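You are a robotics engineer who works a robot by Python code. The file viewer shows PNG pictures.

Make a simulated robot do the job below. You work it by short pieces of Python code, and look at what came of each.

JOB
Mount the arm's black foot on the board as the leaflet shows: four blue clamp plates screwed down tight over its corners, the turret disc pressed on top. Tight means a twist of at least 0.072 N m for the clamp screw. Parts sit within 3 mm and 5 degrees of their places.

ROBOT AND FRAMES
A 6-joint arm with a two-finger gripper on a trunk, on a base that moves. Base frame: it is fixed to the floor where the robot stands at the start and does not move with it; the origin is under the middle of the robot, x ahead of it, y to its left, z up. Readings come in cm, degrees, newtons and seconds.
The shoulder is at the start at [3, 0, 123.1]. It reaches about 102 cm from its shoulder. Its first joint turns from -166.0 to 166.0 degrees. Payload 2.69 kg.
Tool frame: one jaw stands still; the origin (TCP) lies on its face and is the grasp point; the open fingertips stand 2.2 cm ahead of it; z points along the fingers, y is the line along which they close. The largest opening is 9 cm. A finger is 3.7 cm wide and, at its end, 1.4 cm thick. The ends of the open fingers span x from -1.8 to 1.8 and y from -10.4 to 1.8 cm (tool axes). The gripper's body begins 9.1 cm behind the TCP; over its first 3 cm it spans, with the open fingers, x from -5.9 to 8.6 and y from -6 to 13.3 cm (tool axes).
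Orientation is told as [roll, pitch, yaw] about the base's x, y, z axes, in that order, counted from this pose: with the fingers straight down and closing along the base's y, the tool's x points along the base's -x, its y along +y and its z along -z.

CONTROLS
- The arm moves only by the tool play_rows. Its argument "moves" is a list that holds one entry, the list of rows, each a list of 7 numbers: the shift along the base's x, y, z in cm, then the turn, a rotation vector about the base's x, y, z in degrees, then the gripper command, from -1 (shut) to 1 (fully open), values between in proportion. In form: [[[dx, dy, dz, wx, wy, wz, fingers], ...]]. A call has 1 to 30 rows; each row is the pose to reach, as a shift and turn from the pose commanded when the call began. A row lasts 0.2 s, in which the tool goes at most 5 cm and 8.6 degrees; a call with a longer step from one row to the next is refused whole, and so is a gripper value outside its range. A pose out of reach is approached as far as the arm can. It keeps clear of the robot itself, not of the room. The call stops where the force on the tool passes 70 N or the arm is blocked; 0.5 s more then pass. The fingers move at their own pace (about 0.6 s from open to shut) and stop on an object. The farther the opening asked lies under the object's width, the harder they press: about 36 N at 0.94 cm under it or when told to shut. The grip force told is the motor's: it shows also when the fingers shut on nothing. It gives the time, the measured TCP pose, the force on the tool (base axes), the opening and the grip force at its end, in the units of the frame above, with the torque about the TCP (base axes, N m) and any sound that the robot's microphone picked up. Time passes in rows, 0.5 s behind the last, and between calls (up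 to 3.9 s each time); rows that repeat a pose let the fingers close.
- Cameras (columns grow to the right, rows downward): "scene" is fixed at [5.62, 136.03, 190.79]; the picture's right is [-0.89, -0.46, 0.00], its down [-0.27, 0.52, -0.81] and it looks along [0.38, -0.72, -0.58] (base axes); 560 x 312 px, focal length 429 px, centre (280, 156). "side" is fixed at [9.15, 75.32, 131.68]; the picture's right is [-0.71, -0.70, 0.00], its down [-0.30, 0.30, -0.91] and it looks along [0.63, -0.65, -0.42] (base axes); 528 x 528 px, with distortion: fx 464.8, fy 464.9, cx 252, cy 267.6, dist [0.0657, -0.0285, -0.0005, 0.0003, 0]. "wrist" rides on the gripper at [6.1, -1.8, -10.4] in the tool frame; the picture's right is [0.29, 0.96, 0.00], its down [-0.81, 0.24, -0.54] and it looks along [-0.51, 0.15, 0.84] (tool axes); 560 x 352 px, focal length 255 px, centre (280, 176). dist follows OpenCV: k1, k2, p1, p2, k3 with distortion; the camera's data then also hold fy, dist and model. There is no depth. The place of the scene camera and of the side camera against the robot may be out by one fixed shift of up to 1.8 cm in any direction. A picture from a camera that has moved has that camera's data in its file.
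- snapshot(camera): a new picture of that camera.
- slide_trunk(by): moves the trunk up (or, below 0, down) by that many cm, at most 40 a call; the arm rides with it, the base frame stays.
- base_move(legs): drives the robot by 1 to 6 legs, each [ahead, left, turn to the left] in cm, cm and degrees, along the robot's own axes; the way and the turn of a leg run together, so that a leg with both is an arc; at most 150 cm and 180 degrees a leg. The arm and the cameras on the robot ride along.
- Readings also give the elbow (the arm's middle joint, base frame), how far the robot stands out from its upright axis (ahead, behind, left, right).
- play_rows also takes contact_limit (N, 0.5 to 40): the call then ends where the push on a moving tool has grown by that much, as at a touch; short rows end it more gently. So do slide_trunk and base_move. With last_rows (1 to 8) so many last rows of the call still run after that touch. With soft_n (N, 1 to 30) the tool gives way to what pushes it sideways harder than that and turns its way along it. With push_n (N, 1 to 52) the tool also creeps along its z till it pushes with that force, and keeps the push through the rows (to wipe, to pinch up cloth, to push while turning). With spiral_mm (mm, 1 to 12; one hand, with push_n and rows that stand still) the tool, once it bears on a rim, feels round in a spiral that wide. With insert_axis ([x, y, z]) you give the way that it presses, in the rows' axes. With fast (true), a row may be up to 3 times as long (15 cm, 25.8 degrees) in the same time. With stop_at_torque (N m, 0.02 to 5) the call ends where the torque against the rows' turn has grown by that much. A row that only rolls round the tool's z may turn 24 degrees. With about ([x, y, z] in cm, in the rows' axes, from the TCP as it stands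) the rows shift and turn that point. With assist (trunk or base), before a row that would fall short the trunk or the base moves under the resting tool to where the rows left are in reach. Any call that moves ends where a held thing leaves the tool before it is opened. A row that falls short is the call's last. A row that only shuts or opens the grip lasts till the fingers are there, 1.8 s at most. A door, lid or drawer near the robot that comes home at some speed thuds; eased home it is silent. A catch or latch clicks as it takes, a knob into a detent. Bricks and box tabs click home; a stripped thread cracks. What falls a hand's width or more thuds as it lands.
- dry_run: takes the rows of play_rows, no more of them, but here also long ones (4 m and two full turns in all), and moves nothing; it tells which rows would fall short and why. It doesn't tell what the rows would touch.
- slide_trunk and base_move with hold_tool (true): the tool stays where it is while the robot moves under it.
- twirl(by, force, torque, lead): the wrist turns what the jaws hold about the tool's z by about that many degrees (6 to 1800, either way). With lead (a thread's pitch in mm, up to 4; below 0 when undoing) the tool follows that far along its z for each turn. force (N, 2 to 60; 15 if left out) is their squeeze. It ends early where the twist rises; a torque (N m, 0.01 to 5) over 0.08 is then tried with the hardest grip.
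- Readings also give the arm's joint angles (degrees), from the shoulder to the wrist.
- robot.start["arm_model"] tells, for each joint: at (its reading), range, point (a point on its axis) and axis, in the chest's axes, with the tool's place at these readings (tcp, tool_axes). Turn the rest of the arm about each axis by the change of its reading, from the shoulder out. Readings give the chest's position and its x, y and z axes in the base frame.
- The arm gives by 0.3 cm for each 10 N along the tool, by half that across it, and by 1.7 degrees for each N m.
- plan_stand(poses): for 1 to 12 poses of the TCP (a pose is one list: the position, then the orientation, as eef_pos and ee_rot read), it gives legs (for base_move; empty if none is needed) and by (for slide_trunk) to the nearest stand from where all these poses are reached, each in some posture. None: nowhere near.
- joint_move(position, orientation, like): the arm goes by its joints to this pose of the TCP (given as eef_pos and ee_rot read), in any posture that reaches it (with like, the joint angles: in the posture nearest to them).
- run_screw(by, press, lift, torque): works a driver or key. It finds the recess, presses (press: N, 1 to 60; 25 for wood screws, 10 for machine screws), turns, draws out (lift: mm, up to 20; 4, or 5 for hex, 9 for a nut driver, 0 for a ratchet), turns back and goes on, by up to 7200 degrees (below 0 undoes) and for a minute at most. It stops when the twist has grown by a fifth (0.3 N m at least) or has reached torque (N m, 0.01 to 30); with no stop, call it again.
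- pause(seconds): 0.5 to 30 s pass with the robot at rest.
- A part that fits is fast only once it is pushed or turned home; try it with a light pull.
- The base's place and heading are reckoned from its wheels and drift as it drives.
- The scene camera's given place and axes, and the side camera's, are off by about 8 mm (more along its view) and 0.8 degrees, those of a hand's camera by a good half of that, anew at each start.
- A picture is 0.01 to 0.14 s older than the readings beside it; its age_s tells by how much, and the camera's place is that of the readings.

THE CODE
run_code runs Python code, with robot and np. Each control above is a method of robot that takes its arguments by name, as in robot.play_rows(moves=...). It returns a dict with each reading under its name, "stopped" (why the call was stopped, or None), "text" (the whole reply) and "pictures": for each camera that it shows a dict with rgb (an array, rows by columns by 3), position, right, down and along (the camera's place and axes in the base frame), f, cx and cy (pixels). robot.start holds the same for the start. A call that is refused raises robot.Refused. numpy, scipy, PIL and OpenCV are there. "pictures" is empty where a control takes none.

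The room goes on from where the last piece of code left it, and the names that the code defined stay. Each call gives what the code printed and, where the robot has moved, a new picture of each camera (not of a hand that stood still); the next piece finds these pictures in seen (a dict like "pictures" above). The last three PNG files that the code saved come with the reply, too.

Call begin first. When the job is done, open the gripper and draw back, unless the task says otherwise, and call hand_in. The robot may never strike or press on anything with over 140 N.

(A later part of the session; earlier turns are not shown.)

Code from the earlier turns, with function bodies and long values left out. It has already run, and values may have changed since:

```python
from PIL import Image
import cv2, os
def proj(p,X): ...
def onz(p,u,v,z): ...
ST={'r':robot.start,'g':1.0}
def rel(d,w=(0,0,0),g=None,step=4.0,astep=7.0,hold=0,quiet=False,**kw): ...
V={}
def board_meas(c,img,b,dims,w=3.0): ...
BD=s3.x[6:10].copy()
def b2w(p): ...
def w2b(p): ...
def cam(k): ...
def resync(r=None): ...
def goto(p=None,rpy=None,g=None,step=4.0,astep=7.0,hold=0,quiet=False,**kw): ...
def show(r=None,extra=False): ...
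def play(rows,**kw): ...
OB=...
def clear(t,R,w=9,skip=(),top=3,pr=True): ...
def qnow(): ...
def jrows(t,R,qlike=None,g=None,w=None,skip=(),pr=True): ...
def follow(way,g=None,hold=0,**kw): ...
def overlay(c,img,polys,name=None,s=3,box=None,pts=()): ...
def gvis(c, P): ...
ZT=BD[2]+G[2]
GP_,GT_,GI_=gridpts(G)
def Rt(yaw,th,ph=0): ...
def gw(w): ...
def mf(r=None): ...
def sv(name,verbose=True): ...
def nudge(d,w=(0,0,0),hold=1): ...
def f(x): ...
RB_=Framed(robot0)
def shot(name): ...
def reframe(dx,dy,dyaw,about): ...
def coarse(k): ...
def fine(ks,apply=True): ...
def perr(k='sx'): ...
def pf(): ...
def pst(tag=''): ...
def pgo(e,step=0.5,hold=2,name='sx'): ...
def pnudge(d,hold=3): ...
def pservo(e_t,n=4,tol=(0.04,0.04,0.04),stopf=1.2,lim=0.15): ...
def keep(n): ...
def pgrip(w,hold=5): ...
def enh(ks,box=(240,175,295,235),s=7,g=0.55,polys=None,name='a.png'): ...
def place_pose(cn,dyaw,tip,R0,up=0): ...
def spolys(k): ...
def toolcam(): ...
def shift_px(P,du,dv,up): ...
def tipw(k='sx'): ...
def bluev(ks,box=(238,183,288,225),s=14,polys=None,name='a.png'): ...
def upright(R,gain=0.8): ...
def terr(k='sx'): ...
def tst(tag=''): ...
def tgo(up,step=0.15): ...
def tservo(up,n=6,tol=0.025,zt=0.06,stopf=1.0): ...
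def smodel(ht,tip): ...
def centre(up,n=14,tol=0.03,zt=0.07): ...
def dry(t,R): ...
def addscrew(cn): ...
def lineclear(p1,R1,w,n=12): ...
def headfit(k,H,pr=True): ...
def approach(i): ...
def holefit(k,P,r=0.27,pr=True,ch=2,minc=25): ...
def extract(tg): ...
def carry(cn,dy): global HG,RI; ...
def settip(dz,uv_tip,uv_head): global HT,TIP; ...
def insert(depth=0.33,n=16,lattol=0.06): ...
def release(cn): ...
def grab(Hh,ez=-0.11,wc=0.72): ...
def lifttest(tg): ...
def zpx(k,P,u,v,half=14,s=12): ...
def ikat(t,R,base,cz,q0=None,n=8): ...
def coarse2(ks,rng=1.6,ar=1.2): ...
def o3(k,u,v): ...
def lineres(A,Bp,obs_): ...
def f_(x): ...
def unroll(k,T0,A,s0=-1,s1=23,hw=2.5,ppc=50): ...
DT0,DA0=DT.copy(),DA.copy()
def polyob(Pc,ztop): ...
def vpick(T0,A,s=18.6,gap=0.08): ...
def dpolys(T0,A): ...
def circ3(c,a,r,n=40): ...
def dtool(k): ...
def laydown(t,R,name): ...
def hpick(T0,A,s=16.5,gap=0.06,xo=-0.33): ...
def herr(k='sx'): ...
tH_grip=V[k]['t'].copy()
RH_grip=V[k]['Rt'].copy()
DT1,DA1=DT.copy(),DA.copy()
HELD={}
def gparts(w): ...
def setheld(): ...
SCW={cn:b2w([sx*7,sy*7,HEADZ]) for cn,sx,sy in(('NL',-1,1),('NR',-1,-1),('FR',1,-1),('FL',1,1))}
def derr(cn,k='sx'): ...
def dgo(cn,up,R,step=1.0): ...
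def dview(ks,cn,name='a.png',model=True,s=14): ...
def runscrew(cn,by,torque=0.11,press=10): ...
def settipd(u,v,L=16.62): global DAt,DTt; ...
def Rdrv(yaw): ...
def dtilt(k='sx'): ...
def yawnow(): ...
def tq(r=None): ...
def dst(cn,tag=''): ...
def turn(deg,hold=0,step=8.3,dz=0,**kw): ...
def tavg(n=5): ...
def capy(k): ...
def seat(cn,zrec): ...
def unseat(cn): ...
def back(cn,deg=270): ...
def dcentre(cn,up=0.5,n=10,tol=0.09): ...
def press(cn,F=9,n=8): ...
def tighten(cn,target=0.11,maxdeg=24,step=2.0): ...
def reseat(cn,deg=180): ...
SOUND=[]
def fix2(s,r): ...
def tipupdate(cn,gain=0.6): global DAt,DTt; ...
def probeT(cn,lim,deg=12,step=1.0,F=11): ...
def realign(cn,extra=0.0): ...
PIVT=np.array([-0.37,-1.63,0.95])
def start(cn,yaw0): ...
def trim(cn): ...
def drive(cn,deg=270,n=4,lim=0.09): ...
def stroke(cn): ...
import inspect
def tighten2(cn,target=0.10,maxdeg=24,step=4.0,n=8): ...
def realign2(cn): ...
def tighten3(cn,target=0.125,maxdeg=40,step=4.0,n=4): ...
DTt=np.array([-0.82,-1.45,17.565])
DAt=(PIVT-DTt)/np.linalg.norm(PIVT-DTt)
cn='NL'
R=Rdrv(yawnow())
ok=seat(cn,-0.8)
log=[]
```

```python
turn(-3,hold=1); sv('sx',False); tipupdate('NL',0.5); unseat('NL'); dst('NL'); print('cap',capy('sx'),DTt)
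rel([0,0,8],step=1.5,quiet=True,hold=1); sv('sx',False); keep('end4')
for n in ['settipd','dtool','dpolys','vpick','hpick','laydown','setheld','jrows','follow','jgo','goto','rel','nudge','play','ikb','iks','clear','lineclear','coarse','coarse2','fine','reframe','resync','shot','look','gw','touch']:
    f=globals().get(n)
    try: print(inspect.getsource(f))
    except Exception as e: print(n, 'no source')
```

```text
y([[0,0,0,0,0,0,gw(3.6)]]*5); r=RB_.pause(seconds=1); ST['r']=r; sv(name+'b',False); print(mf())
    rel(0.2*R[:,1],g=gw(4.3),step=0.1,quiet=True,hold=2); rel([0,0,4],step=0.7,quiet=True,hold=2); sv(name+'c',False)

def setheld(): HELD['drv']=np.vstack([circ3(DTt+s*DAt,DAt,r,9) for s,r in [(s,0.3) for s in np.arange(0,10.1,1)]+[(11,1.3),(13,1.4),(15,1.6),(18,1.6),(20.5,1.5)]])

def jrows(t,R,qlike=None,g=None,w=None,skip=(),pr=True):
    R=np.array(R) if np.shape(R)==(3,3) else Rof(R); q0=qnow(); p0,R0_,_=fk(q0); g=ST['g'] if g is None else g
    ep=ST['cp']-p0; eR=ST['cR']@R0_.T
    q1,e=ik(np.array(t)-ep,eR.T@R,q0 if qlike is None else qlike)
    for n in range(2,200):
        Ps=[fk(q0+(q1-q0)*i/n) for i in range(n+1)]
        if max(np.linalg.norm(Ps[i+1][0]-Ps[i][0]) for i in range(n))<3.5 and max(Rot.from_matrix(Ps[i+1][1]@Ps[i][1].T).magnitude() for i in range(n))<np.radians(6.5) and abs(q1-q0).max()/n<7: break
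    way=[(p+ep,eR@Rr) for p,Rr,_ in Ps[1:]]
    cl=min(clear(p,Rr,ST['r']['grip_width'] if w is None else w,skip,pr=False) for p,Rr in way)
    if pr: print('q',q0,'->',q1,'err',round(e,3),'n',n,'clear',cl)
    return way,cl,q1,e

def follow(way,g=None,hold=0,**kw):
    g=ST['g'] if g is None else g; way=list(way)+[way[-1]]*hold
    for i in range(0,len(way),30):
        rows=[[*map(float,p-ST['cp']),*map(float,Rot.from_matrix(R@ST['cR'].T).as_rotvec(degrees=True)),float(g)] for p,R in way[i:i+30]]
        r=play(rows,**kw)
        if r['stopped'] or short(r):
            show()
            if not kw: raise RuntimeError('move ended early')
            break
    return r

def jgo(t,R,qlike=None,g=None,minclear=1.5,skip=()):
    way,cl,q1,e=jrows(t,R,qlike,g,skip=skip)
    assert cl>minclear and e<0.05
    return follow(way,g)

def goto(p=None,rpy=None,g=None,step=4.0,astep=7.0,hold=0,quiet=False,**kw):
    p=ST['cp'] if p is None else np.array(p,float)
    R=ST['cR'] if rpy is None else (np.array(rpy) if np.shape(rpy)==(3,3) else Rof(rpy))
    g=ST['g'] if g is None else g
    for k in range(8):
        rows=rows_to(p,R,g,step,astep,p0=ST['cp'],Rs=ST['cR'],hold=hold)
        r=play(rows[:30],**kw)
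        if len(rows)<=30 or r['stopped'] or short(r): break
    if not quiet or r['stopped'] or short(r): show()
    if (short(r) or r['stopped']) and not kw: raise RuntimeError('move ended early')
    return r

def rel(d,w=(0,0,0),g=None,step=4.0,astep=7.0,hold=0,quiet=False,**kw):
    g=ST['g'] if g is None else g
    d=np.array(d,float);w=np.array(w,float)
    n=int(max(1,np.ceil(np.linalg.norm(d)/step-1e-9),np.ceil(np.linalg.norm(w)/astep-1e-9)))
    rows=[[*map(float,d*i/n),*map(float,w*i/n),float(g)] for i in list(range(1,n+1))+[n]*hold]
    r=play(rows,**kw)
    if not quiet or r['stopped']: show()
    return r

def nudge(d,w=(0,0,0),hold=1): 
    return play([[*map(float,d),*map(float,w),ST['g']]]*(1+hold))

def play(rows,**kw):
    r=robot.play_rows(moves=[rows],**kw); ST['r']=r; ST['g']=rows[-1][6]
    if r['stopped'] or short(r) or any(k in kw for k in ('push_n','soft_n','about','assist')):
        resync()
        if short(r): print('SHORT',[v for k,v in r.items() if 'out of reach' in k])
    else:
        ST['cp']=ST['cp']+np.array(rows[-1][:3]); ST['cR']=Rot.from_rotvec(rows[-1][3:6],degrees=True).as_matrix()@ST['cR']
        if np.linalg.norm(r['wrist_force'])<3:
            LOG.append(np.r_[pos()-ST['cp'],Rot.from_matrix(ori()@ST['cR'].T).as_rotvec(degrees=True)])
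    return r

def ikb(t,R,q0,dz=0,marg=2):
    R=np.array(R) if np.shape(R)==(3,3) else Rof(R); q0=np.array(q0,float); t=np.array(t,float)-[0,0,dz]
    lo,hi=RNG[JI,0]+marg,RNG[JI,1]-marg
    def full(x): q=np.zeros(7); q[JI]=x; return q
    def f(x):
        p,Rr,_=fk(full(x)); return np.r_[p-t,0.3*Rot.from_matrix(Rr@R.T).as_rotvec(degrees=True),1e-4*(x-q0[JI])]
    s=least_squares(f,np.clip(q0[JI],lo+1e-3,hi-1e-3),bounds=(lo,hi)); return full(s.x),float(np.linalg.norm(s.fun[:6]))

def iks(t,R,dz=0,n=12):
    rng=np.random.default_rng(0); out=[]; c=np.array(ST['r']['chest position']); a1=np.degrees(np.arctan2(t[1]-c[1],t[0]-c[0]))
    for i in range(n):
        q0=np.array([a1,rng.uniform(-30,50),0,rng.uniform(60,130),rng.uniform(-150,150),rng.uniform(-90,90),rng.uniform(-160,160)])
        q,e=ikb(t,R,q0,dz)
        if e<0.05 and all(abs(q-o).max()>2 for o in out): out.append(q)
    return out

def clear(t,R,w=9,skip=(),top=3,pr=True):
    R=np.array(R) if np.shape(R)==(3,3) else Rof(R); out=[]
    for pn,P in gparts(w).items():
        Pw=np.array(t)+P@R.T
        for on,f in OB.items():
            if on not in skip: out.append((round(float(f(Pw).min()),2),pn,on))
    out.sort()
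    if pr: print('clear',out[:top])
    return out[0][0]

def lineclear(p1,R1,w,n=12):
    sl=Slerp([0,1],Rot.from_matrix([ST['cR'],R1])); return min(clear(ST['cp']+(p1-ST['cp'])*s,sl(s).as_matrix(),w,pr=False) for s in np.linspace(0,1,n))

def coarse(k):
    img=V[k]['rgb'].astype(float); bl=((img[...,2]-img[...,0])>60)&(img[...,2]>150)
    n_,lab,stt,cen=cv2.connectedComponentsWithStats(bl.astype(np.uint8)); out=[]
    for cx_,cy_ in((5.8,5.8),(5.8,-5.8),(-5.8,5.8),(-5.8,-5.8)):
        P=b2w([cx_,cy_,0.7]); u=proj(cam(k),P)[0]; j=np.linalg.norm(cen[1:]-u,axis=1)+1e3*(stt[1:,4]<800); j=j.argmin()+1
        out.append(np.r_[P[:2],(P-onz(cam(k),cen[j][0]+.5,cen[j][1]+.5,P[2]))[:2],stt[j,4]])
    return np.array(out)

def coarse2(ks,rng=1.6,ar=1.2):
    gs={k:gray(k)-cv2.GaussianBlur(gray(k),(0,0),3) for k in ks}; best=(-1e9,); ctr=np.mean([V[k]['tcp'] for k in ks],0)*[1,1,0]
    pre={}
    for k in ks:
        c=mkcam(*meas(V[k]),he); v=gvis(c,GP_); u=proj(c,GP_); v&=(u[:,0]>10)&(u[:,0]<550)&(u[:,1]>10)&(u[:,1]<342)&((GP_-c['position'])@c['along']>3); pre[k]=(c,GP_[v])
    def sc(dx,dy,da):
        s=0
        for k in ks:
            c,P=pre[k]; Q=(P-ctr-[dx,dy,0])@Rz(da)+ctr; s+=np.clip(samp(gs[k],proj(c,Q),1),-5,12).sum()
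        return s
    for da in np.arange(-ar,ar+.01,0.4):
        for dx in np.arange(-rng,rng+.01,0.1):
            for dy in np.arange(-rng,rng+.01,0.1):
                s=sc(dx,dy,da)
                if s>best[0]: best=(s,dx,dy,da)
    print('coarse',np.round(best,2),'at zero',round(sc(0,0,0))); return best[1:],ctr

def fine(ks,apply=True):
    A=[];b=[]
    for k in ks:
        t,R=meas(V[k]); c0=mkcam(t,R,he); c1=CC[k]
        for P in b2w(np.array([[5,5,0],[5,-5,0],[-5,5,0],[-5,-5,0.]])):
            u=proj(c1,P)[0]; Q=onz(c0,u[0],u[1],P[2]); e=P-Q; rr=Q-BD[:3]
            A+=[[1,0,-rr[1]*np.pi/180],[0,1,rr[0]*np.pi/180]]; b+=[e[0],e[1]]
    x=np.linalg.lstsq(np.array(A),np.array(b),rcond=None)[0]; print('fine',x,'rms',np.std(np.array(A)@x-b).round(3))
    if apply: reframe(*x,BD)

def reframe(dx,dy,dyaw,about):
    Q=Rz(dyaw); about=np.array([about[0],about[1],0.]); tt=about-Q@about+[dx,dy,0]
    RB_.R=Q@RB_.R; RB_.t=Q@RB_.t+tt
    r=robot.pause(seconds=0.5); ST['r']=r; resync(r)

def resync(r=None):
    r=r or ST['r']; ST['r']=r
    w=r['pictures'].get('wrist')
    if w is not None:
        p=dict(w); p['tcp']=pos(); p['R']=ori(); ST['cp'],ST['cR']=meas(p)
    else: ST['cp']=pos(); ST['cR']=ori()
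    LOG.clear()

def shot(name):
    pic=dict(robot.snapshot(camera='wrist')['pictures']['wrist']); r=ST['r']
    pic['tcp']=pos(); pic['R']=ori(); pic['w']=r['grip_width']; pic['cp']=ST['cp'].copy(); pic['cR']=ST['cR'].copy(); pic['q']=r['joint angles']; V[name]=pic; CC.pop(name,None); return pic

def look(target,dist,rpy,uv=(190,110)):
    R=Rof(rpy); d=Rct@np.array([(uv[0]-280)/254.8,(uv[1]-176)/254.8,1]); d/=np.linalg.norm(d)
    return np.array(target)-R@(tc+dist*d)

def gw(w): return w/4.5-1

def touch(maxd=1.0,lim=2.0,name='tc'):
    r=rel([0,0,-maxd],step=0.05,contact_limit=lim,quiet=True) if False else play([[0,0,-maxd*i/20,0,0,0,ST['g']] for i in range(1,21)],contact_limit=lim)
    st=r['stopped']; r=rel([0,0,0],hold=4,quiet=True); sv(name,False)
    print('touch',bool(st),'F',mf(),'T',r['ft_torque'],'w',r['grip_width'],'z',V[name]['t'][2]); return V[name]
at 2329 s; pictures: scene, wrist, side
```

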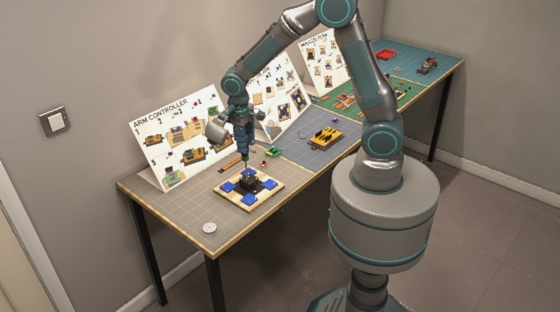

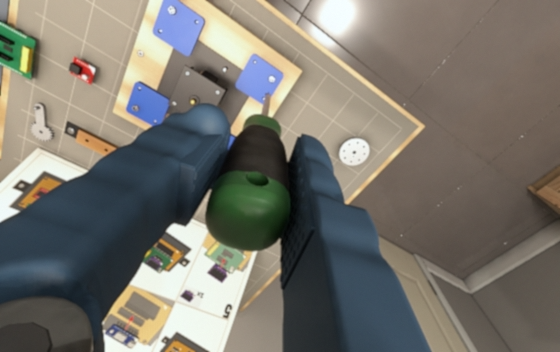

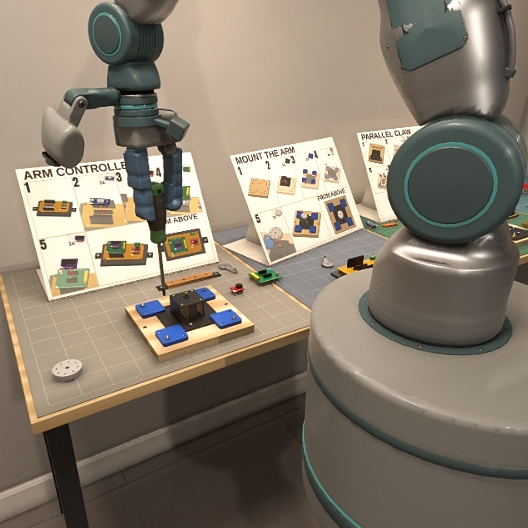

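```python
print('DTt',DTt,'DAt',DAt,capy('end4'))
for n in ['DT0','DA0','DT1','DA1','tD','RD','tH_grip','RH_grip','tS','RS']:
    print(n,np.round(globals().get(n),3))
print(list(OB.keys()))
print(w2b(DT0),w2b(DT0+20.5*DA0),w2b(DT1),w2b(DT1+20.5*DA1))
print({k:v for k,v in ST['r'].items() if k not in('pictures','text')})
```

```text
DTt [-0.776 -1.433 17.566] DAt [ 0.024 -0.012 -1.   ] 124.9008656477324
DT0 [ 70.88  -23.396  80.648]
DA0 [-0.29  -0.955  0.069]
DT1 [76.123 -7.299 80.651]
DA1 [-0.968  0.239  0.074]
tD [ 63.941 -40.682  82.724]
RD [[-0.29  -0.957  0.   ]
 [-0.957  0.29   0.   ]
 [ 0.     0.    -1.   ]]
tH_grip [58.82  -4.749 82.252]
RH_grip [[ 0.072 -0.241  0.968]
 [-0.02  -0.97  -0.24 ]
 [ 0.997 -0.002 -0.075]]
tS [58.488 -1.156 82.724]
RS [[-0.965  0.26   0.   ]
 [ 0.26   0.965  0.   ]
 [ 0.     0.    -1.   ]]
['leafL', 'leafM', 'leafR', 'table', 'board', 'foot', 'pcb', 'green', 'strip', 'shaft', 'red', 'pFR', 'pFL', 'pNL', 'rail', 'purple', 'pNR', 'sNL', 'sNR', 'sFR', 'sFL']
[  8.357 -49.126  -1.304] [  7.718 -69.567   0.11 ] [  9.227 -32.219  -1.301] [-11.212 -32.653   0.215]
{'stopped': None, 'time_s': 2329.2, 'eef_pos': [70.358, 36.243, 108.76], 'ee_rot': [-0.7, 1.5, 1.386], 'wrist_force': [0.1, 0.7, -0.6], 'ft_torque': [-0.02, 0.01, -0.02], 'grip_width': 3.05, 'grip_force': 28.3, 'joint angles': [-14.9, 17.2, 0.0, 118.4, -0.4, 45.8, 14.0], 'elbow': [43.23, 28.32, 156.65], "joints allow a turn about the tool's z of": [150.0, -180.0], 'trunk travel left (down, up)': [-26.2, 27.8], 'robot x, y, heading': [24.7, 24.5, 0.3], 'stands out': [53.3, 27.0, 27.0, 27.0], 'chest position': [24.675346943837667, 24.96473673959994, 119.29999999999998], 'chest axes': [[0.999994968590469, 0.00410155991623606, -0.0025999999999999994], [-0.00410155991623606, 0.9999949685904691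, -0.0005999999999999998], [0.0025990961311916656, 0.0006039033869953968, 0.9999999999999999]]}
at 2329 s; pictures: none, as the robot has not moved
```

```python
DTt=np.array([-0.72,-1.44,17.566]); DAt=(PIVT-DTt)/np.linalg.norm(PIVT-DTt); setheld()
goto([72,30,120],Rt(-15,0,0),step=3,hold=1); print(qnow())
r=RB_.slide_trunk(by=-6); resync(r); print(r['eef_pos'],r['chest position'])
r=RB_.base_move(legs=[[-21.2,-35.5,0]]); resync(r); print(r['stopped'],r['eef_pos'],r['robot x, y, heading'],r['chest position'])
goto([56,-8,114],Rt(-15,0,0),step=3,hold=2); shot('rb0')
```

```text
t 2330.8 pos [72.058, 30.076, 120.41] rot [-0.2, 0.3, -14.914] F [-0.6, -0.3, -0.6] T [0.04, -0.04, -0.03] w 3.05 gf 29.1 stop None
[ -6.5   8.7   0.  110.1   0.   61.4  21.7]
[72.028, 30.156, 114.36] [24.715482039400086, 24.874796903574982, 113.43999999999998]
None [51.319, -4.115, 114.28] [4.01, -11.0, 0.9] [3.938090252933633, -10.176441170873629, 113.43999999999998]
t 2336.5 pos [55.965, -8.148, 113.86] rot [0.1, -0.2, -14.714] F [-0.9, 0.0, -0.6] T [-0.04, -0.01, 0.0] w 3.05 gf 28.5 stop None
   | mean force: [0.42, 0.08, -0.75]
at 2337 s; pictures: scene, wrist, side
```

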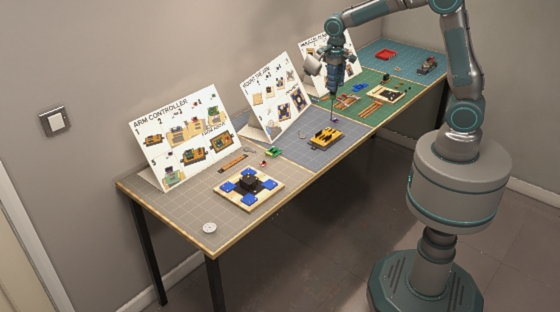

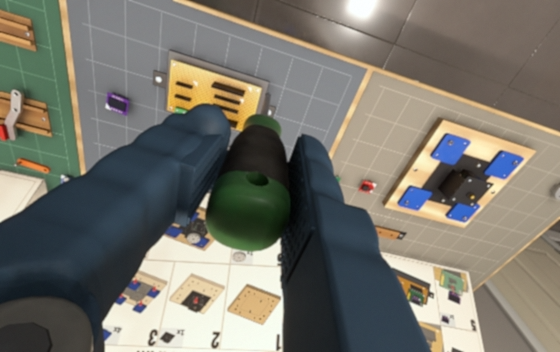

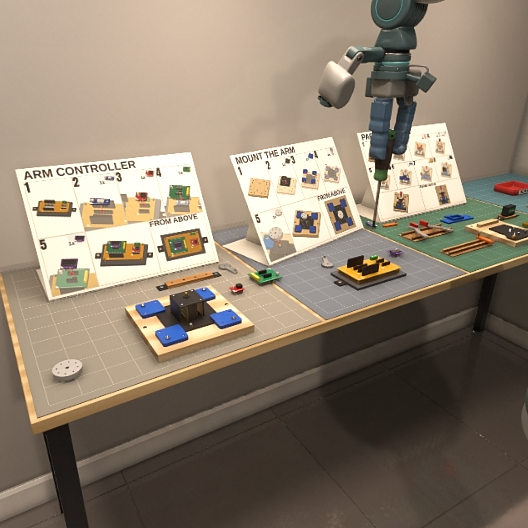

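```python
img=V['rb0']['rgb'].astype(float); bl=((img[...,2]-img[...,0])>60)&(img[...,2]>130)
n_,lab,stt,cen=cv2.connectedComponentsWithStats(bl.astype(np.uint8))
for cx_,cy_ in((5.8,5.8),(5.8,-5.8),(-5.8,5.8),(-5.8,-5.8)):
    P=b2w([cx_,cy_,0.7]); u=proj(cam('rb0'),P)[0]; j=np.linalg.norm(cen[1:]-u,axis=1)+1e3*(stt[1:,4]<150); j=j.argmin()+1
    print((P-onz(cam('rb0'),cen[j][0]+.5,cen[j][1]+.5,P[2]))[:2].round(2),stt[j,4])
x,ctr=coarse2(['rb0'])
```

```text
[-0.1  -0.51] 322
[ 0.04 -0.63] 460
[ 0.1  -0.32] 557
[-0.15 -0.48] 669
coarse [ 0.  -1.6 -1.6 -1.2] at zero 0
at 2337 s; pictures: none, as the robot has not moved
```

```python
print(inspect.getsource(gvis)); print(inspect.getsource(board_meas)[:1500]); print(len(GP_), w2b(GP_).min(0), w2b(GP_).max(0))
print(gvis(cam('rb0'),GP_).sum())
```

```text
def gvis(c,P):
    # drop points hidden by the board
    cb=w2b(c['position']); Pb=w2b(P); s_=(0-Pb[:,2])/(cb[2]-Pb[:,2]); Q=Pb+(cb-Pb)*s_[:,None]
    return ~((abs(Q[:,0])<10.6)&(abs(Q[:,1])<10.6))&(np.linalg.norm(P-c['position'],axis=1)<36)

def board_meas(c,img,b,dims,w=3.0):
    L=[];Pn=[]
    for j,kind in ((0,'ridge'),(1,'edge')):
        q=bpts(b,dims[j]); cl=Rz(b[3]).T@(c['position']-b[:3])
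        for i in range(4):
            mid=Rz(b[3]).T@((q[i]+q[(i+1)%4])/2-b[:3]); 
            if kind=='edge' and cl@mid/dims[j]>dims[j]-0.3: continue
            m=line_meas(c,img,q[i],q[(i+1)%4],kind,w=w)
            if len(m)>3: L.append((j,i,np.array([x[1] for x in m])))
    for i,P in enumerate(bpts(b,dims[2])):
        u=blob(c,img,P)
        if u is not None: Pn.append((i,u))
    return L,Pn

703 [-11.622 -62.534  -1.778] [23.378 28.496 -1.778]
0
at 2337 s; pictures: none, as the robot has not moved
```

```python
reframe(-0.03,-0.48,0,BD)
goto([56,-8,114],Rt(-15,0,0),step=3,hold=1,quiet=True)
way,cl,q1,e=jrows(tH_grip+[-3,0.8,22],RH_grip,qlike=[-21,37,0,142,-145,85,0])
print([ (np.round(p+R@DTt,0).tolist()) for p,R in way[::3]])
```

```text
q [ -1.9  14.1   0.  103.2   0.   62.4  18.3] -> [ -24.783   36.045    0.     147.74  -140.      88.881    2.661] err 0.0 n 30 clear 11.22
[[54.0, -12.0, 95.0], [50.0, -20.0, 93.0], [47.0, -27.0, 94.0], [47.0, -33.0, 96.0], [50.0, -37.0, 100.0], [55.0, -38.0, 103.0], [60.0, -36.0, 106.0], [66.0, -31.0, 107.0], [71.0, -24.0, 106.0], [73.0, -14.0, 104.0]]
at 2338 s; pictures: scene, wrist, side
```

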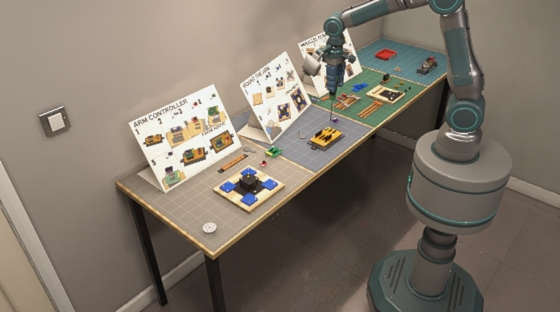

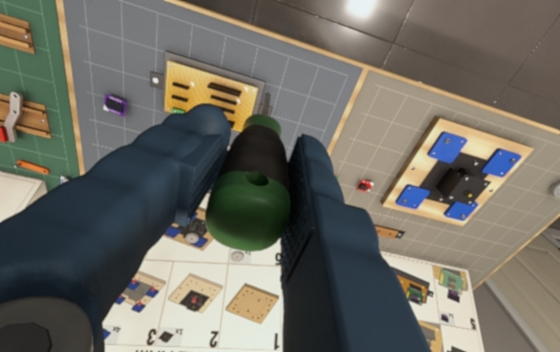

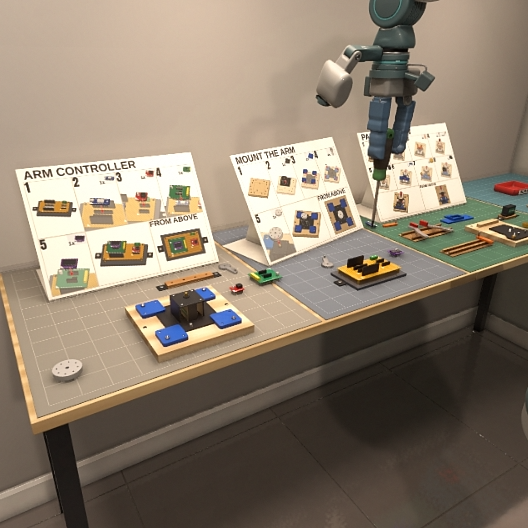

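```python
way,cl,q1,e=jrows(tH_grip+[0,0,22],RH_grip,qlike=[-21,37,0,142,-145,85,0])
assert cl>5 and e<0.05
follow(way,hold=2); show(); print(qnow())
print(lineclear(tH_grip+[0,0,8],RH_grip,3.1))
goto(tH_grip+[0,0,8],RH_grip,step=2,hold=2); print(qnow()); shot('rb1')
x,ctr=coarse2(['rb1'],rng=1.0,ar=0.8)
```

```text
q [ -1.9  14.1   0.  103.2   0.   62.4  18.3] -> [ -21.018   36.374    0.     143.995 -143.67    86.281    0.442] err 0.0 n 29 clear 11.05
t 2344.3 pos [58.649, -4.474, 104.49] rot [-2.5, 85.4, 163.486] F [-0.3, -0.4, -1.4] T [0.0, 0.06, 0.02] w 3.05 gf 29.1 stop None
   | mean force: [-0.01, -0.2, -0.34]
[ -21.3   35.9    0.   143.9 -143.5   85.5    0.2]
5.99
t 2346.3 pos [58.739, -4.524, 90.38] rot [-2.5, 85.4, 163.486] F [0.0, 0.1, -0.5] T [0.01, 0.01, 0.01] w 3.05 gf 28.9 stop None
   | mean force: [0.15, 0.05, -1.28]
[ -21.2   61.2    0.   134.5 -143.2   98.2    9.6]
coarse [536.87  -0.2   -0.1   -0.8 ] at zero 224
at 2346 s; pictures: scene, wrist, side
```

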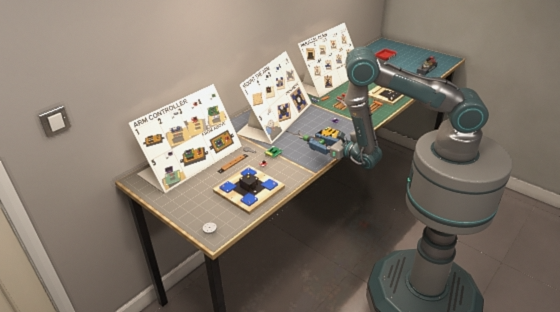

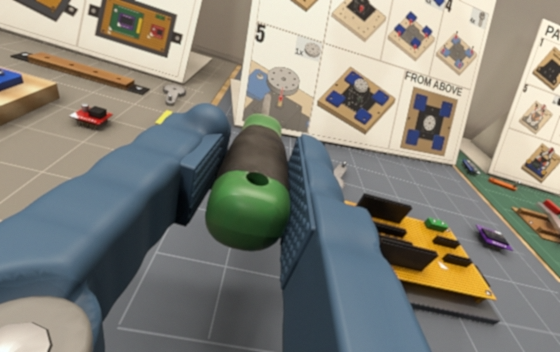

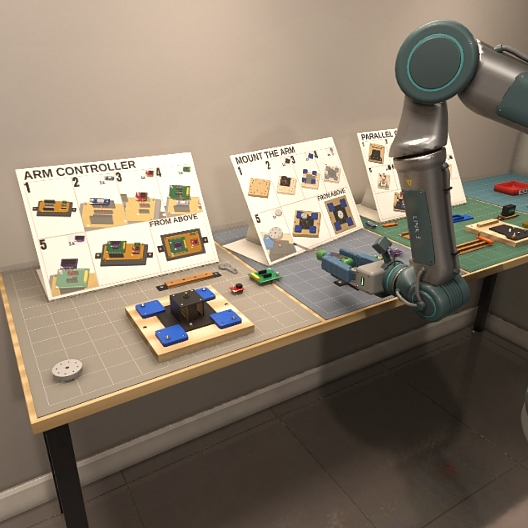

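```python
x,ctr=coarse2(['rb1'],rng=0.6,ar=2.0)
reframe(*x,ctr); sv('rb2')
gl=[]
for P,Tn in zip(GP_,GT_): gl.append(np.array([P-0.3*Tn,P+0.3*Tn]))
c=cam('rb2'); 
gl=[g for g in gl if ((g-c['position'])@c['along']>3).all() and np.linalg.norm(g[0]-c['position'])<45]
im=overlay(c,V['rb2']['rgb'],gl+dpolys(DT1,DA1),None,2.5,(0,0,560,352)); Image.fromarray(im).save('a.png')
```

```text
coarse [536.87  -0.2   -0.1   -0.8 ] at zero 224
bfit rb2 [ 0.096  0.006 -0.02  -0.06   0.134  0.576] n 4 39 mad 0.23 true-cmd [ 0.145  0.088 -0.056] [-0.08   0.072  0.649]
at 2347 s; pictures: scene, wrist, side, a.png
```

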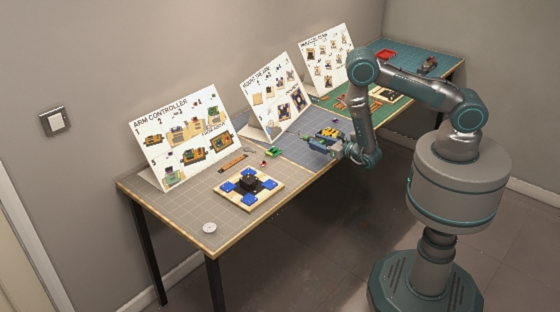

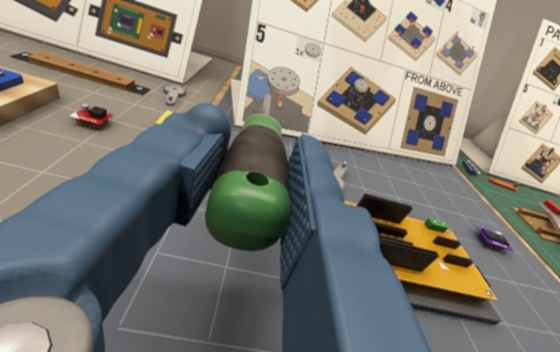

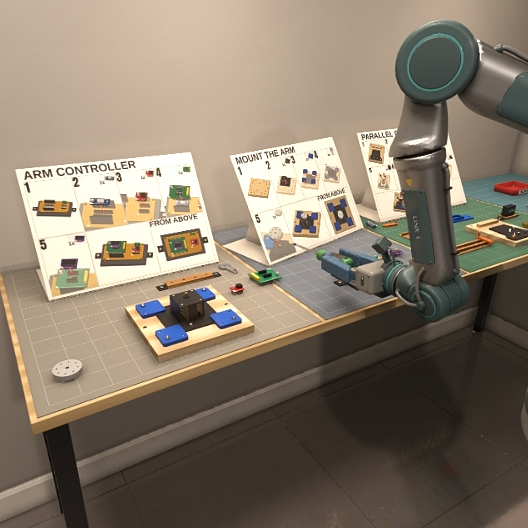

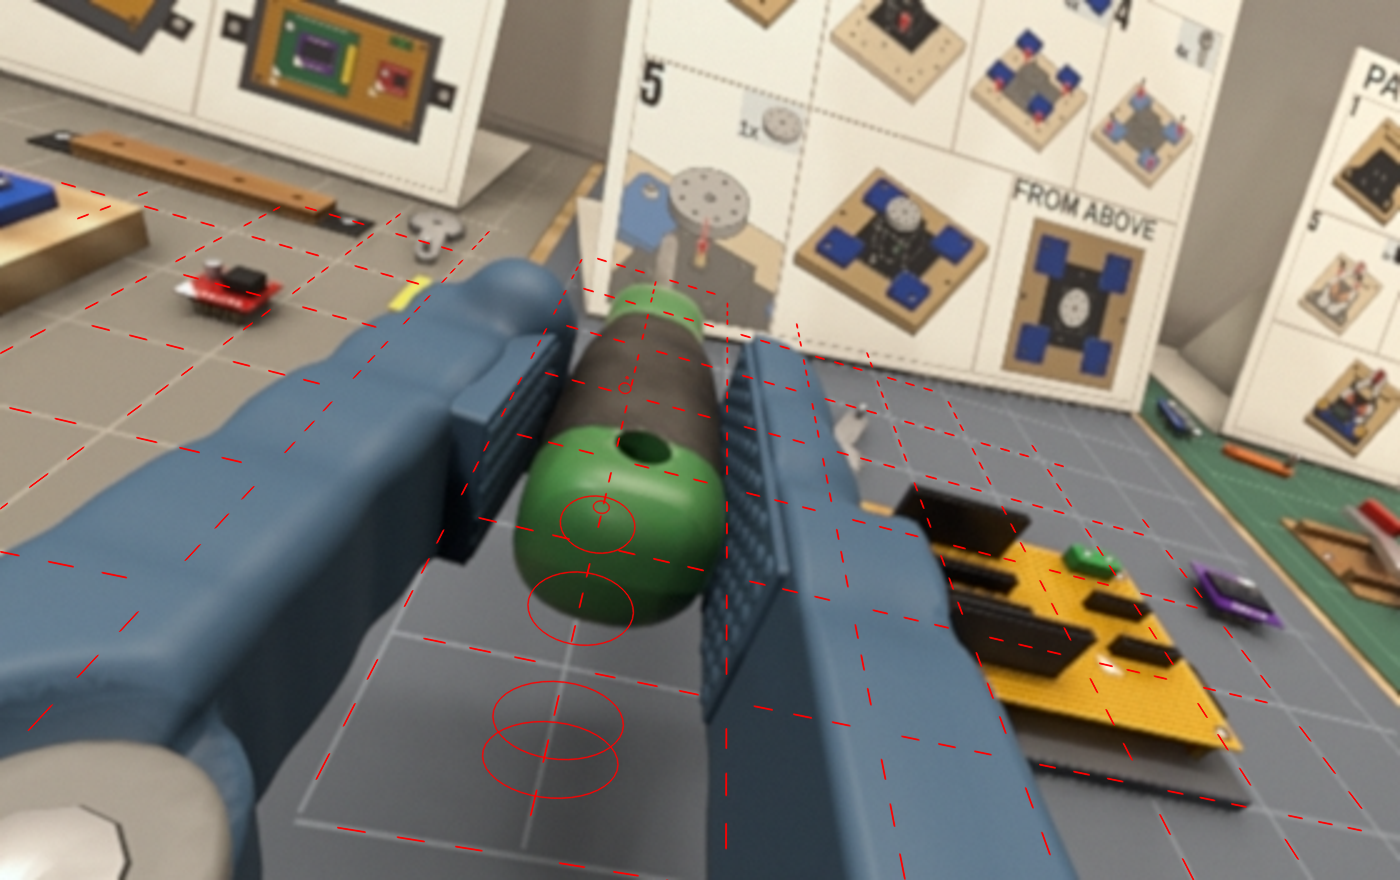

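```python
goto(tH_grip+[0,0,2.0],RH_grip,step=1.0,hold=3,quiet=True); sv('sx'); 
print('tip z above table',(V['sx']['t']+V['sx']['Rt']@DTt)[2]-ZT, 'DT1',DT1[2]-ZT, 'pivot',(V['sx']['t']+V['sx']['Rt']@PIVT)[2]-ZT)
clear(tH_grip,RH_grip,3.1,top=5)
goto(tH_grip+[0,0,0.7],RH_grip,step=0.4,hold=3,quiet=True); sv('sx'); print(mf())
for i in range(10):
    e=V['sx']['t']-tH_grip
    if e[2]<0.03 or mf()[2]>3.5: break
    nudge([-0.3*e[0],-0.3*e[1],-min(0.12,e[2])],hold=4); sv('sx',False); print((V['sx']['t']-tH_grip).round(2),mf().round(2),ST['r']['ft_torque'])
```

```text
bfit sx [ 0.155 -0.055 -0.01  -0.149  0.066  0.505] n 0 59 mad 0.16 true-cmd [-0.034  0.084  0.021] [ 0.169 -0.149  0.048]
tip z above table 2.1019660988471003 DT1 0.47693419722313024 pivot 3.6686935283124456
clear [(-0.25, 'drv', 'table'), (0.11, 'fix', 'table'), (0.18, 'thumb', 'table'), (3.35, 'cam2', 'table'), (3.38, 'body', 'table')]
bfit sx [ 0.116  0.132  0.027 -0.115  0.034  0.505] n 0 63 mad 0.2 true-cmd [-0.001 -0.107  0.05 ] [ 0.181 -0.135  0.045]
[-0.12  0.1  -1.08]
[ 0.05 -0.14  0.65] [ 0.02  0.13 -1.06] [0.02, 0.05, 0.02]
[ 0.   -0.02  0.51] [ 0.24  0.02 -0.84] [-0.04, 0.05, 0.0]
[-0.09 -0.04  0.36] [ 0.11  0.17 -0.85] [-0.01, 0.08, 0.01]
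[-0.04 -0.08  0.26] [ 0.14  0.14 -0.9 ] [-0.02, 0.0, 0.03]
[-0.   -0.09  0.17] [-0.36  0.06 -0.35] [0.01, -0.01, -0.03]
[ 0.   -0.07  0.18] [ 0.32 -0.5   2.43] [-0.01, -0.15, -0.03]
[ 0.   -0.04  0.13] [-2.01 -1.39  6.19] [0.02, -0.34, -0.08]
at 2358 s; pictures: scene, wrist, side
```

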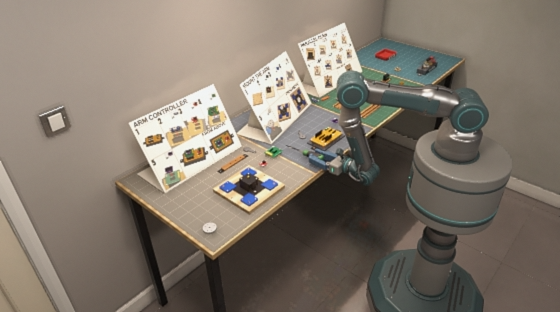

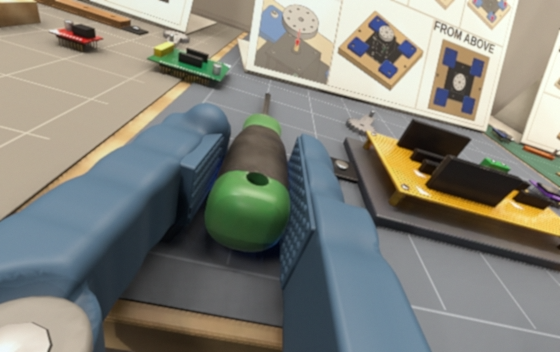

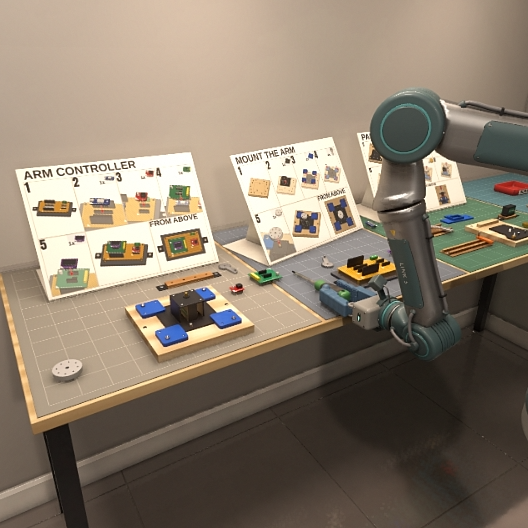

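```python
nudge([0,0,0.12],hold=4); print(mf())
play([[0,0,0,0,0,0,gw(2.8)]]*4); play([[0,0,0,0,0,0,gw(3.2)]]*4); play([[0,0,0,0,0,0,gw(3.6)]]*5); r=RB_.pause(seconds=1); ST['r']=r; sv('rel_b',False); print(mf(),r['grip_width'])
rel(0.25*RH_grip[:,1]+[0,0,0.1],g=gw(4.8),step=0.1,quiet=True,hold=3); sv('rel_c',False); print(mf())
HELD.clear()
```

```text
[-1.4  -1.28  3.01]
[-0.15 -0.19  0.  ] 3.61
[-0.15 -0.25  0.13]
at 2365 s; pictures: scene, wrist, side
```

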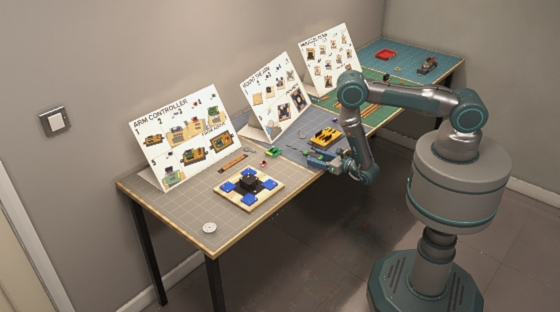

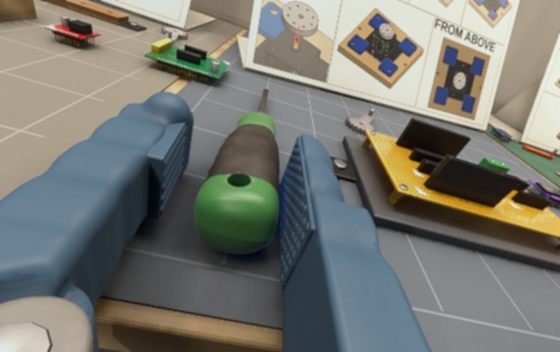

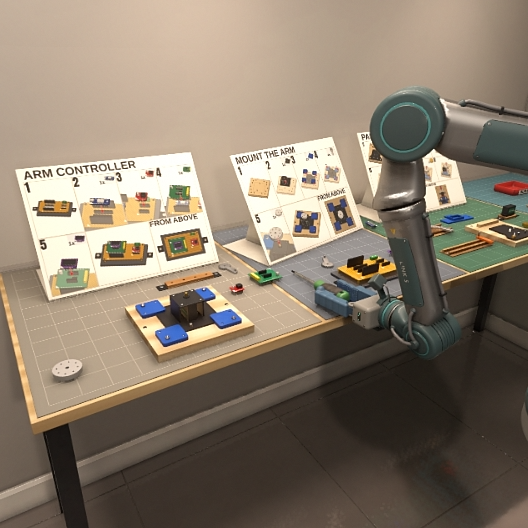

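```python
rel([0,0,4],step=0.7,quiet=True,hold=2); sv('rel_d',False)
goto(tH_grip+[0,0,22],RH_grip,step=3,hold=1,quiet=True)
tS2,RS2=vpick(DT1,DA1)
way,cl,q1,e=jrows(tS2+[0,0,16],RS2,qlike=[-10,44,0,107,0,28,26],g=gw(5.2))
assert cl>4 and e<0.05
follow(way,g=gw(5.2),hold=2); show()
goto(tS2+[0,0,7],RS2,step=2,hold=2,quiet=True); sv('v1'); print(qnow())
ims=[overlay(cam(k),V[k]['rgb'],dpolys(DT1,DA1),None,2,(60,0,460,352)) for k in ('rel_d','v1')]
Image.fromarray(np.hstack(ims)).save('a.png')
```

```text
q [ -20.2   36.6    0.   143.8 -145.1   86.1    0.6] -> [ -8.883  29.541   0.    106.257   0.27   44.038  23.365] err 0.0 n 30 clear 11.31
t 2376.1 pos [58.478, -1.453, 98.81] rot [0.3, -0.1, -14.314] F [-0.3, 0.1, 0.3] T [-0.03, 0.02, -0.02] w 5.22 gf 0.0 stop None
   | mean force: [-0.04, -0.2, 0.09]
bfit v1 [0.107 0.033 0.081 0.026 0.22  0.681] n 11 97 mad 0.18 true-cmd [ 0.02  -0.004  0.231] [0.217 0.053 0.181]
[ -9.1  38.2   0.  108.    0.2  33.5  23.6]
at 2378 s; pictures: scene, wrist, side, a.png
```

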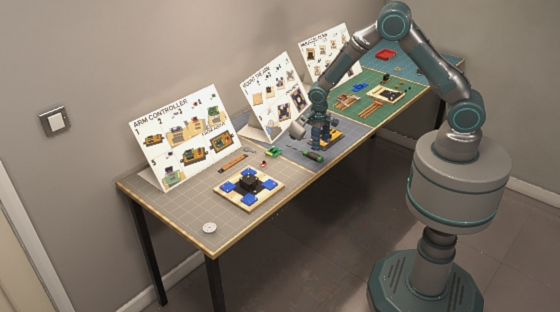

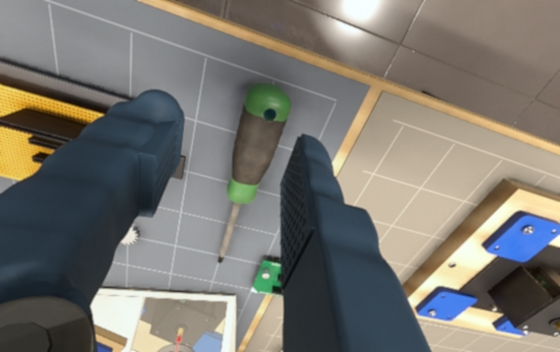

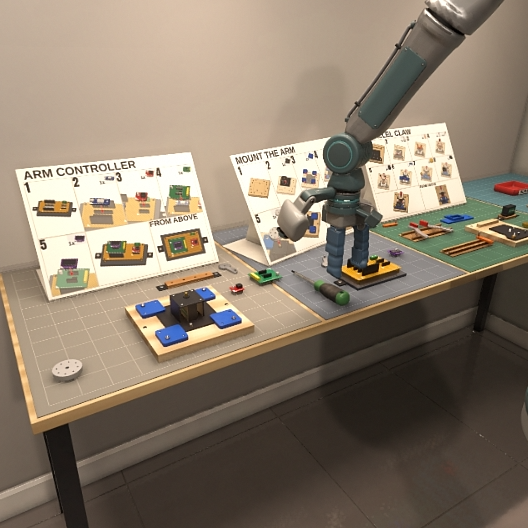

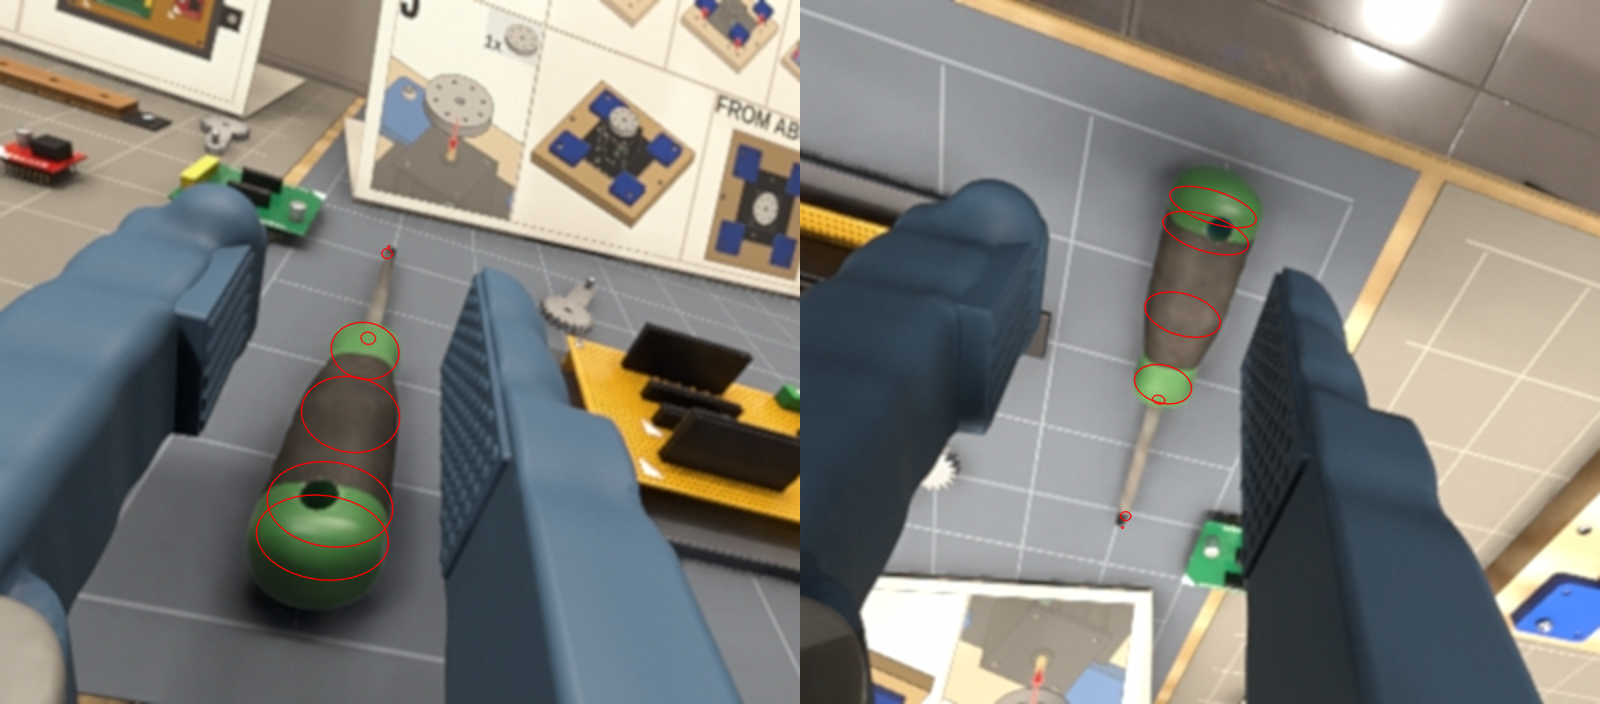

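```python
fine(['v1']); sv('v2')
DT2=DT1+0.2*DA1*[1,1,0]-0.05*RS2[:,1]; h2=DT1+18.8*DA1+0.10*RS2[:,1]; DA2=(h2-DT2)/np.linalg.norm(h2-DT2)
tS2,RS2=vpick(DT2,DA2,gap=0.15)
clear(tS2,RS2,5.2,top=5)
goto(tS2+[0,0,3],RS2,step=1,hold=2,quiet=True); sv('v3')
goto(tS2+[0,0,0.8],RS2,step=0.5,hold=2,quiet=True,contact_limit=4); sv('v4'); print(mf())
goto(tS2,RS2,step=0.2,hold=3,quiet=True,contact_limit=4); sv('v5'); print(mf(),V['v5']['t']-tS2)
ims=[overlay(cam(k),V[k]['rgb'],dpolys(DT2,DA2),None,2,(60,0,460,352)) for k in ('v3','v5')]
Image.fromarray(np.hstack(ims)).save('a.png')
```

```text
fine [-0.22   0.284  0.49 ] rms 0.021
bfit v2 [ 0.086 -0.114  0.08   0.043  0.193  0.191] n 11 98 mad 0.14 true-cmd [ 0.013 -0.076  0.069] [-0.036  0.195  0.126]
clear [(0.3, 'fix', 'table'), (0.79, 'thumb', 'table'), (1.95, 'thumb', 'pcb'), (8.5, 'body', 'pcb'), (9.14, 'fix', 'pcb')]
bfit v3 [ 0.136 -0.073  0.011  0.043  0.143  0.339] n 0 92 mad 0.16 true-cmd [-0.053 -0.051 -0.2  ] [0.169 0.169 0.152]
bfit v4 [ 0.086 -0.105  0.08   0.037  0.085  0.244] n 0 79 mad 0.22 true-cmd [-0.192 -0.021  0.154] [-0.304 -0.003  0.132]
[ 0.24  0.09 -0.36]
bfit v5 [ 0.017 -0.096  0.025  0.086  0.071  0.151] n 0 68 mad 0.23 true-cmd [ 0.147  0.01  -0.142] [ 0.041  0.011 -0.101]
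[ 0.16  0.29 -0.05] [ 0.147  0.01  -0.142]
at 2383 s; pictures: scene, wrist, side, a.png
```

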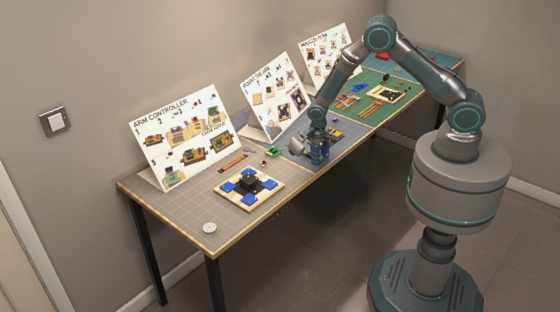

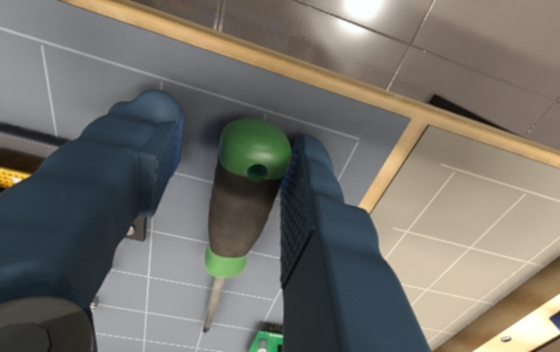

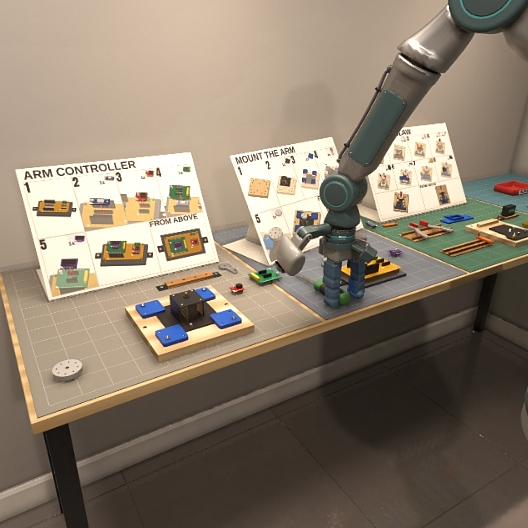

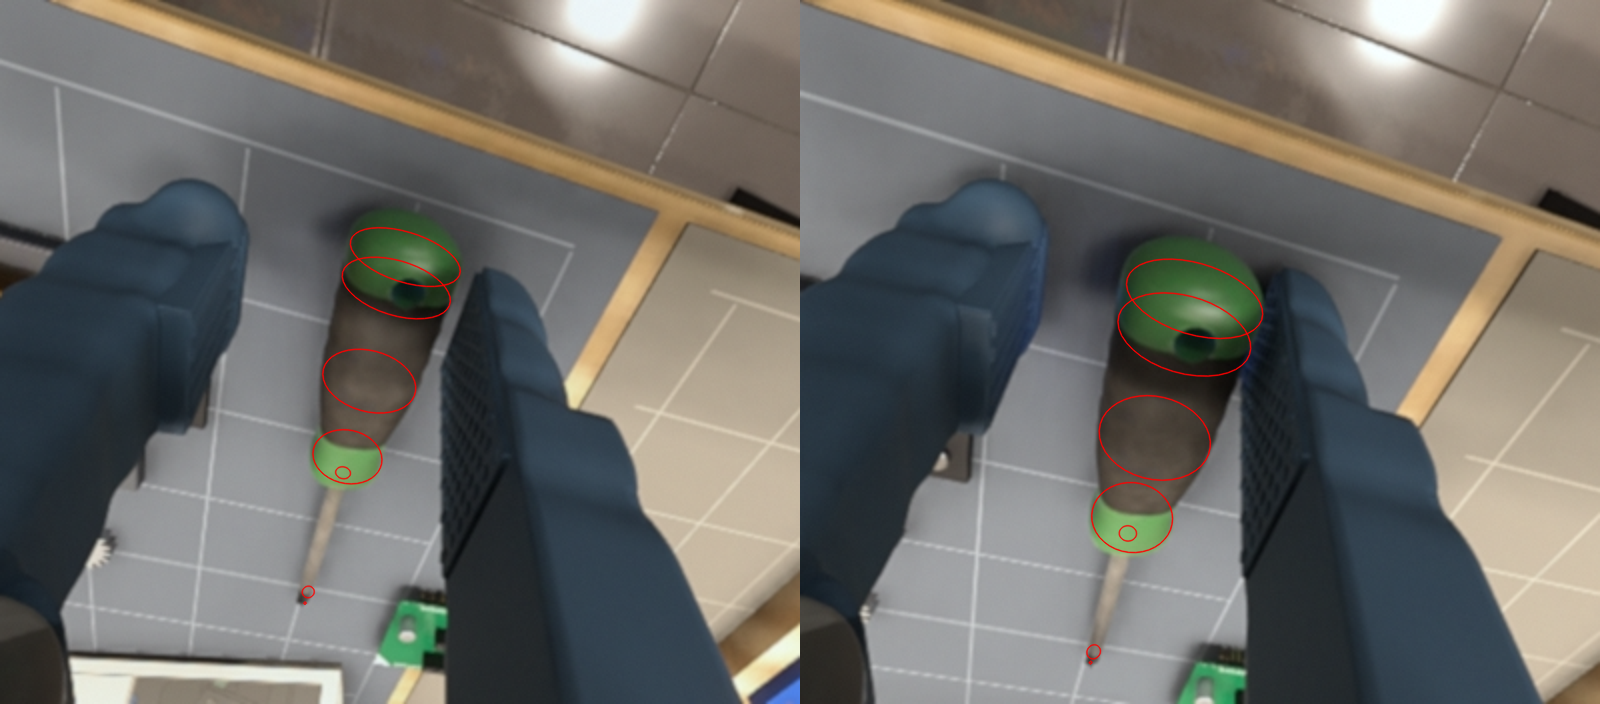

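```python
nudge([0,0,0.12],hold=2)
play([[0,0,0,0,0,0,gw(4.0)]]*3); play([[0,0,0,0,0,0,gw(3.4)]]*4); play([[0,0,0,0,0,0,gw(2.9)]]*4); r=play([[0,0,0,0,0,0,gw(2.3)]]*5); print(r['grip_width'],r['grip_force'],mf())
sv('g1',False); tG,RG=V['g1']['t'].copy(),V['g1']['Rt'].copy()
DTt=RG.T@(DT2-tG)+[0,0.15,0]; DAt=RG.T@DA2; setheld(); print(DTt,DAt)
rel([0,0,1.5],step=0.3,quiet=True,hold=2); sv('g2',False); print(mf())
rel([0,0,8.5],step=1.5,quiet=True,hold=2); sv('g3',False); print(mf(),ST['r']['grip_width'])
ims=[overlay(cam(k),V[k]['rgb'],dtool(k),None,2,(60,0,460,352)) for k in ('g1','g3')]
Image.fromarray(np.hstack(ims)).save('a.png')
```

```text
3.24 34.2 [-0.13 -0.19  0.55]
[-18.421  -1.501   2.181] [ 0.997 -0.003 -0.079]
[ 0.14 -0.3  -1.2 ]
[ 0.49  0.08 -0.86] 3.24
at 2392 s; pictures: scene, wrist, side, a.png
```

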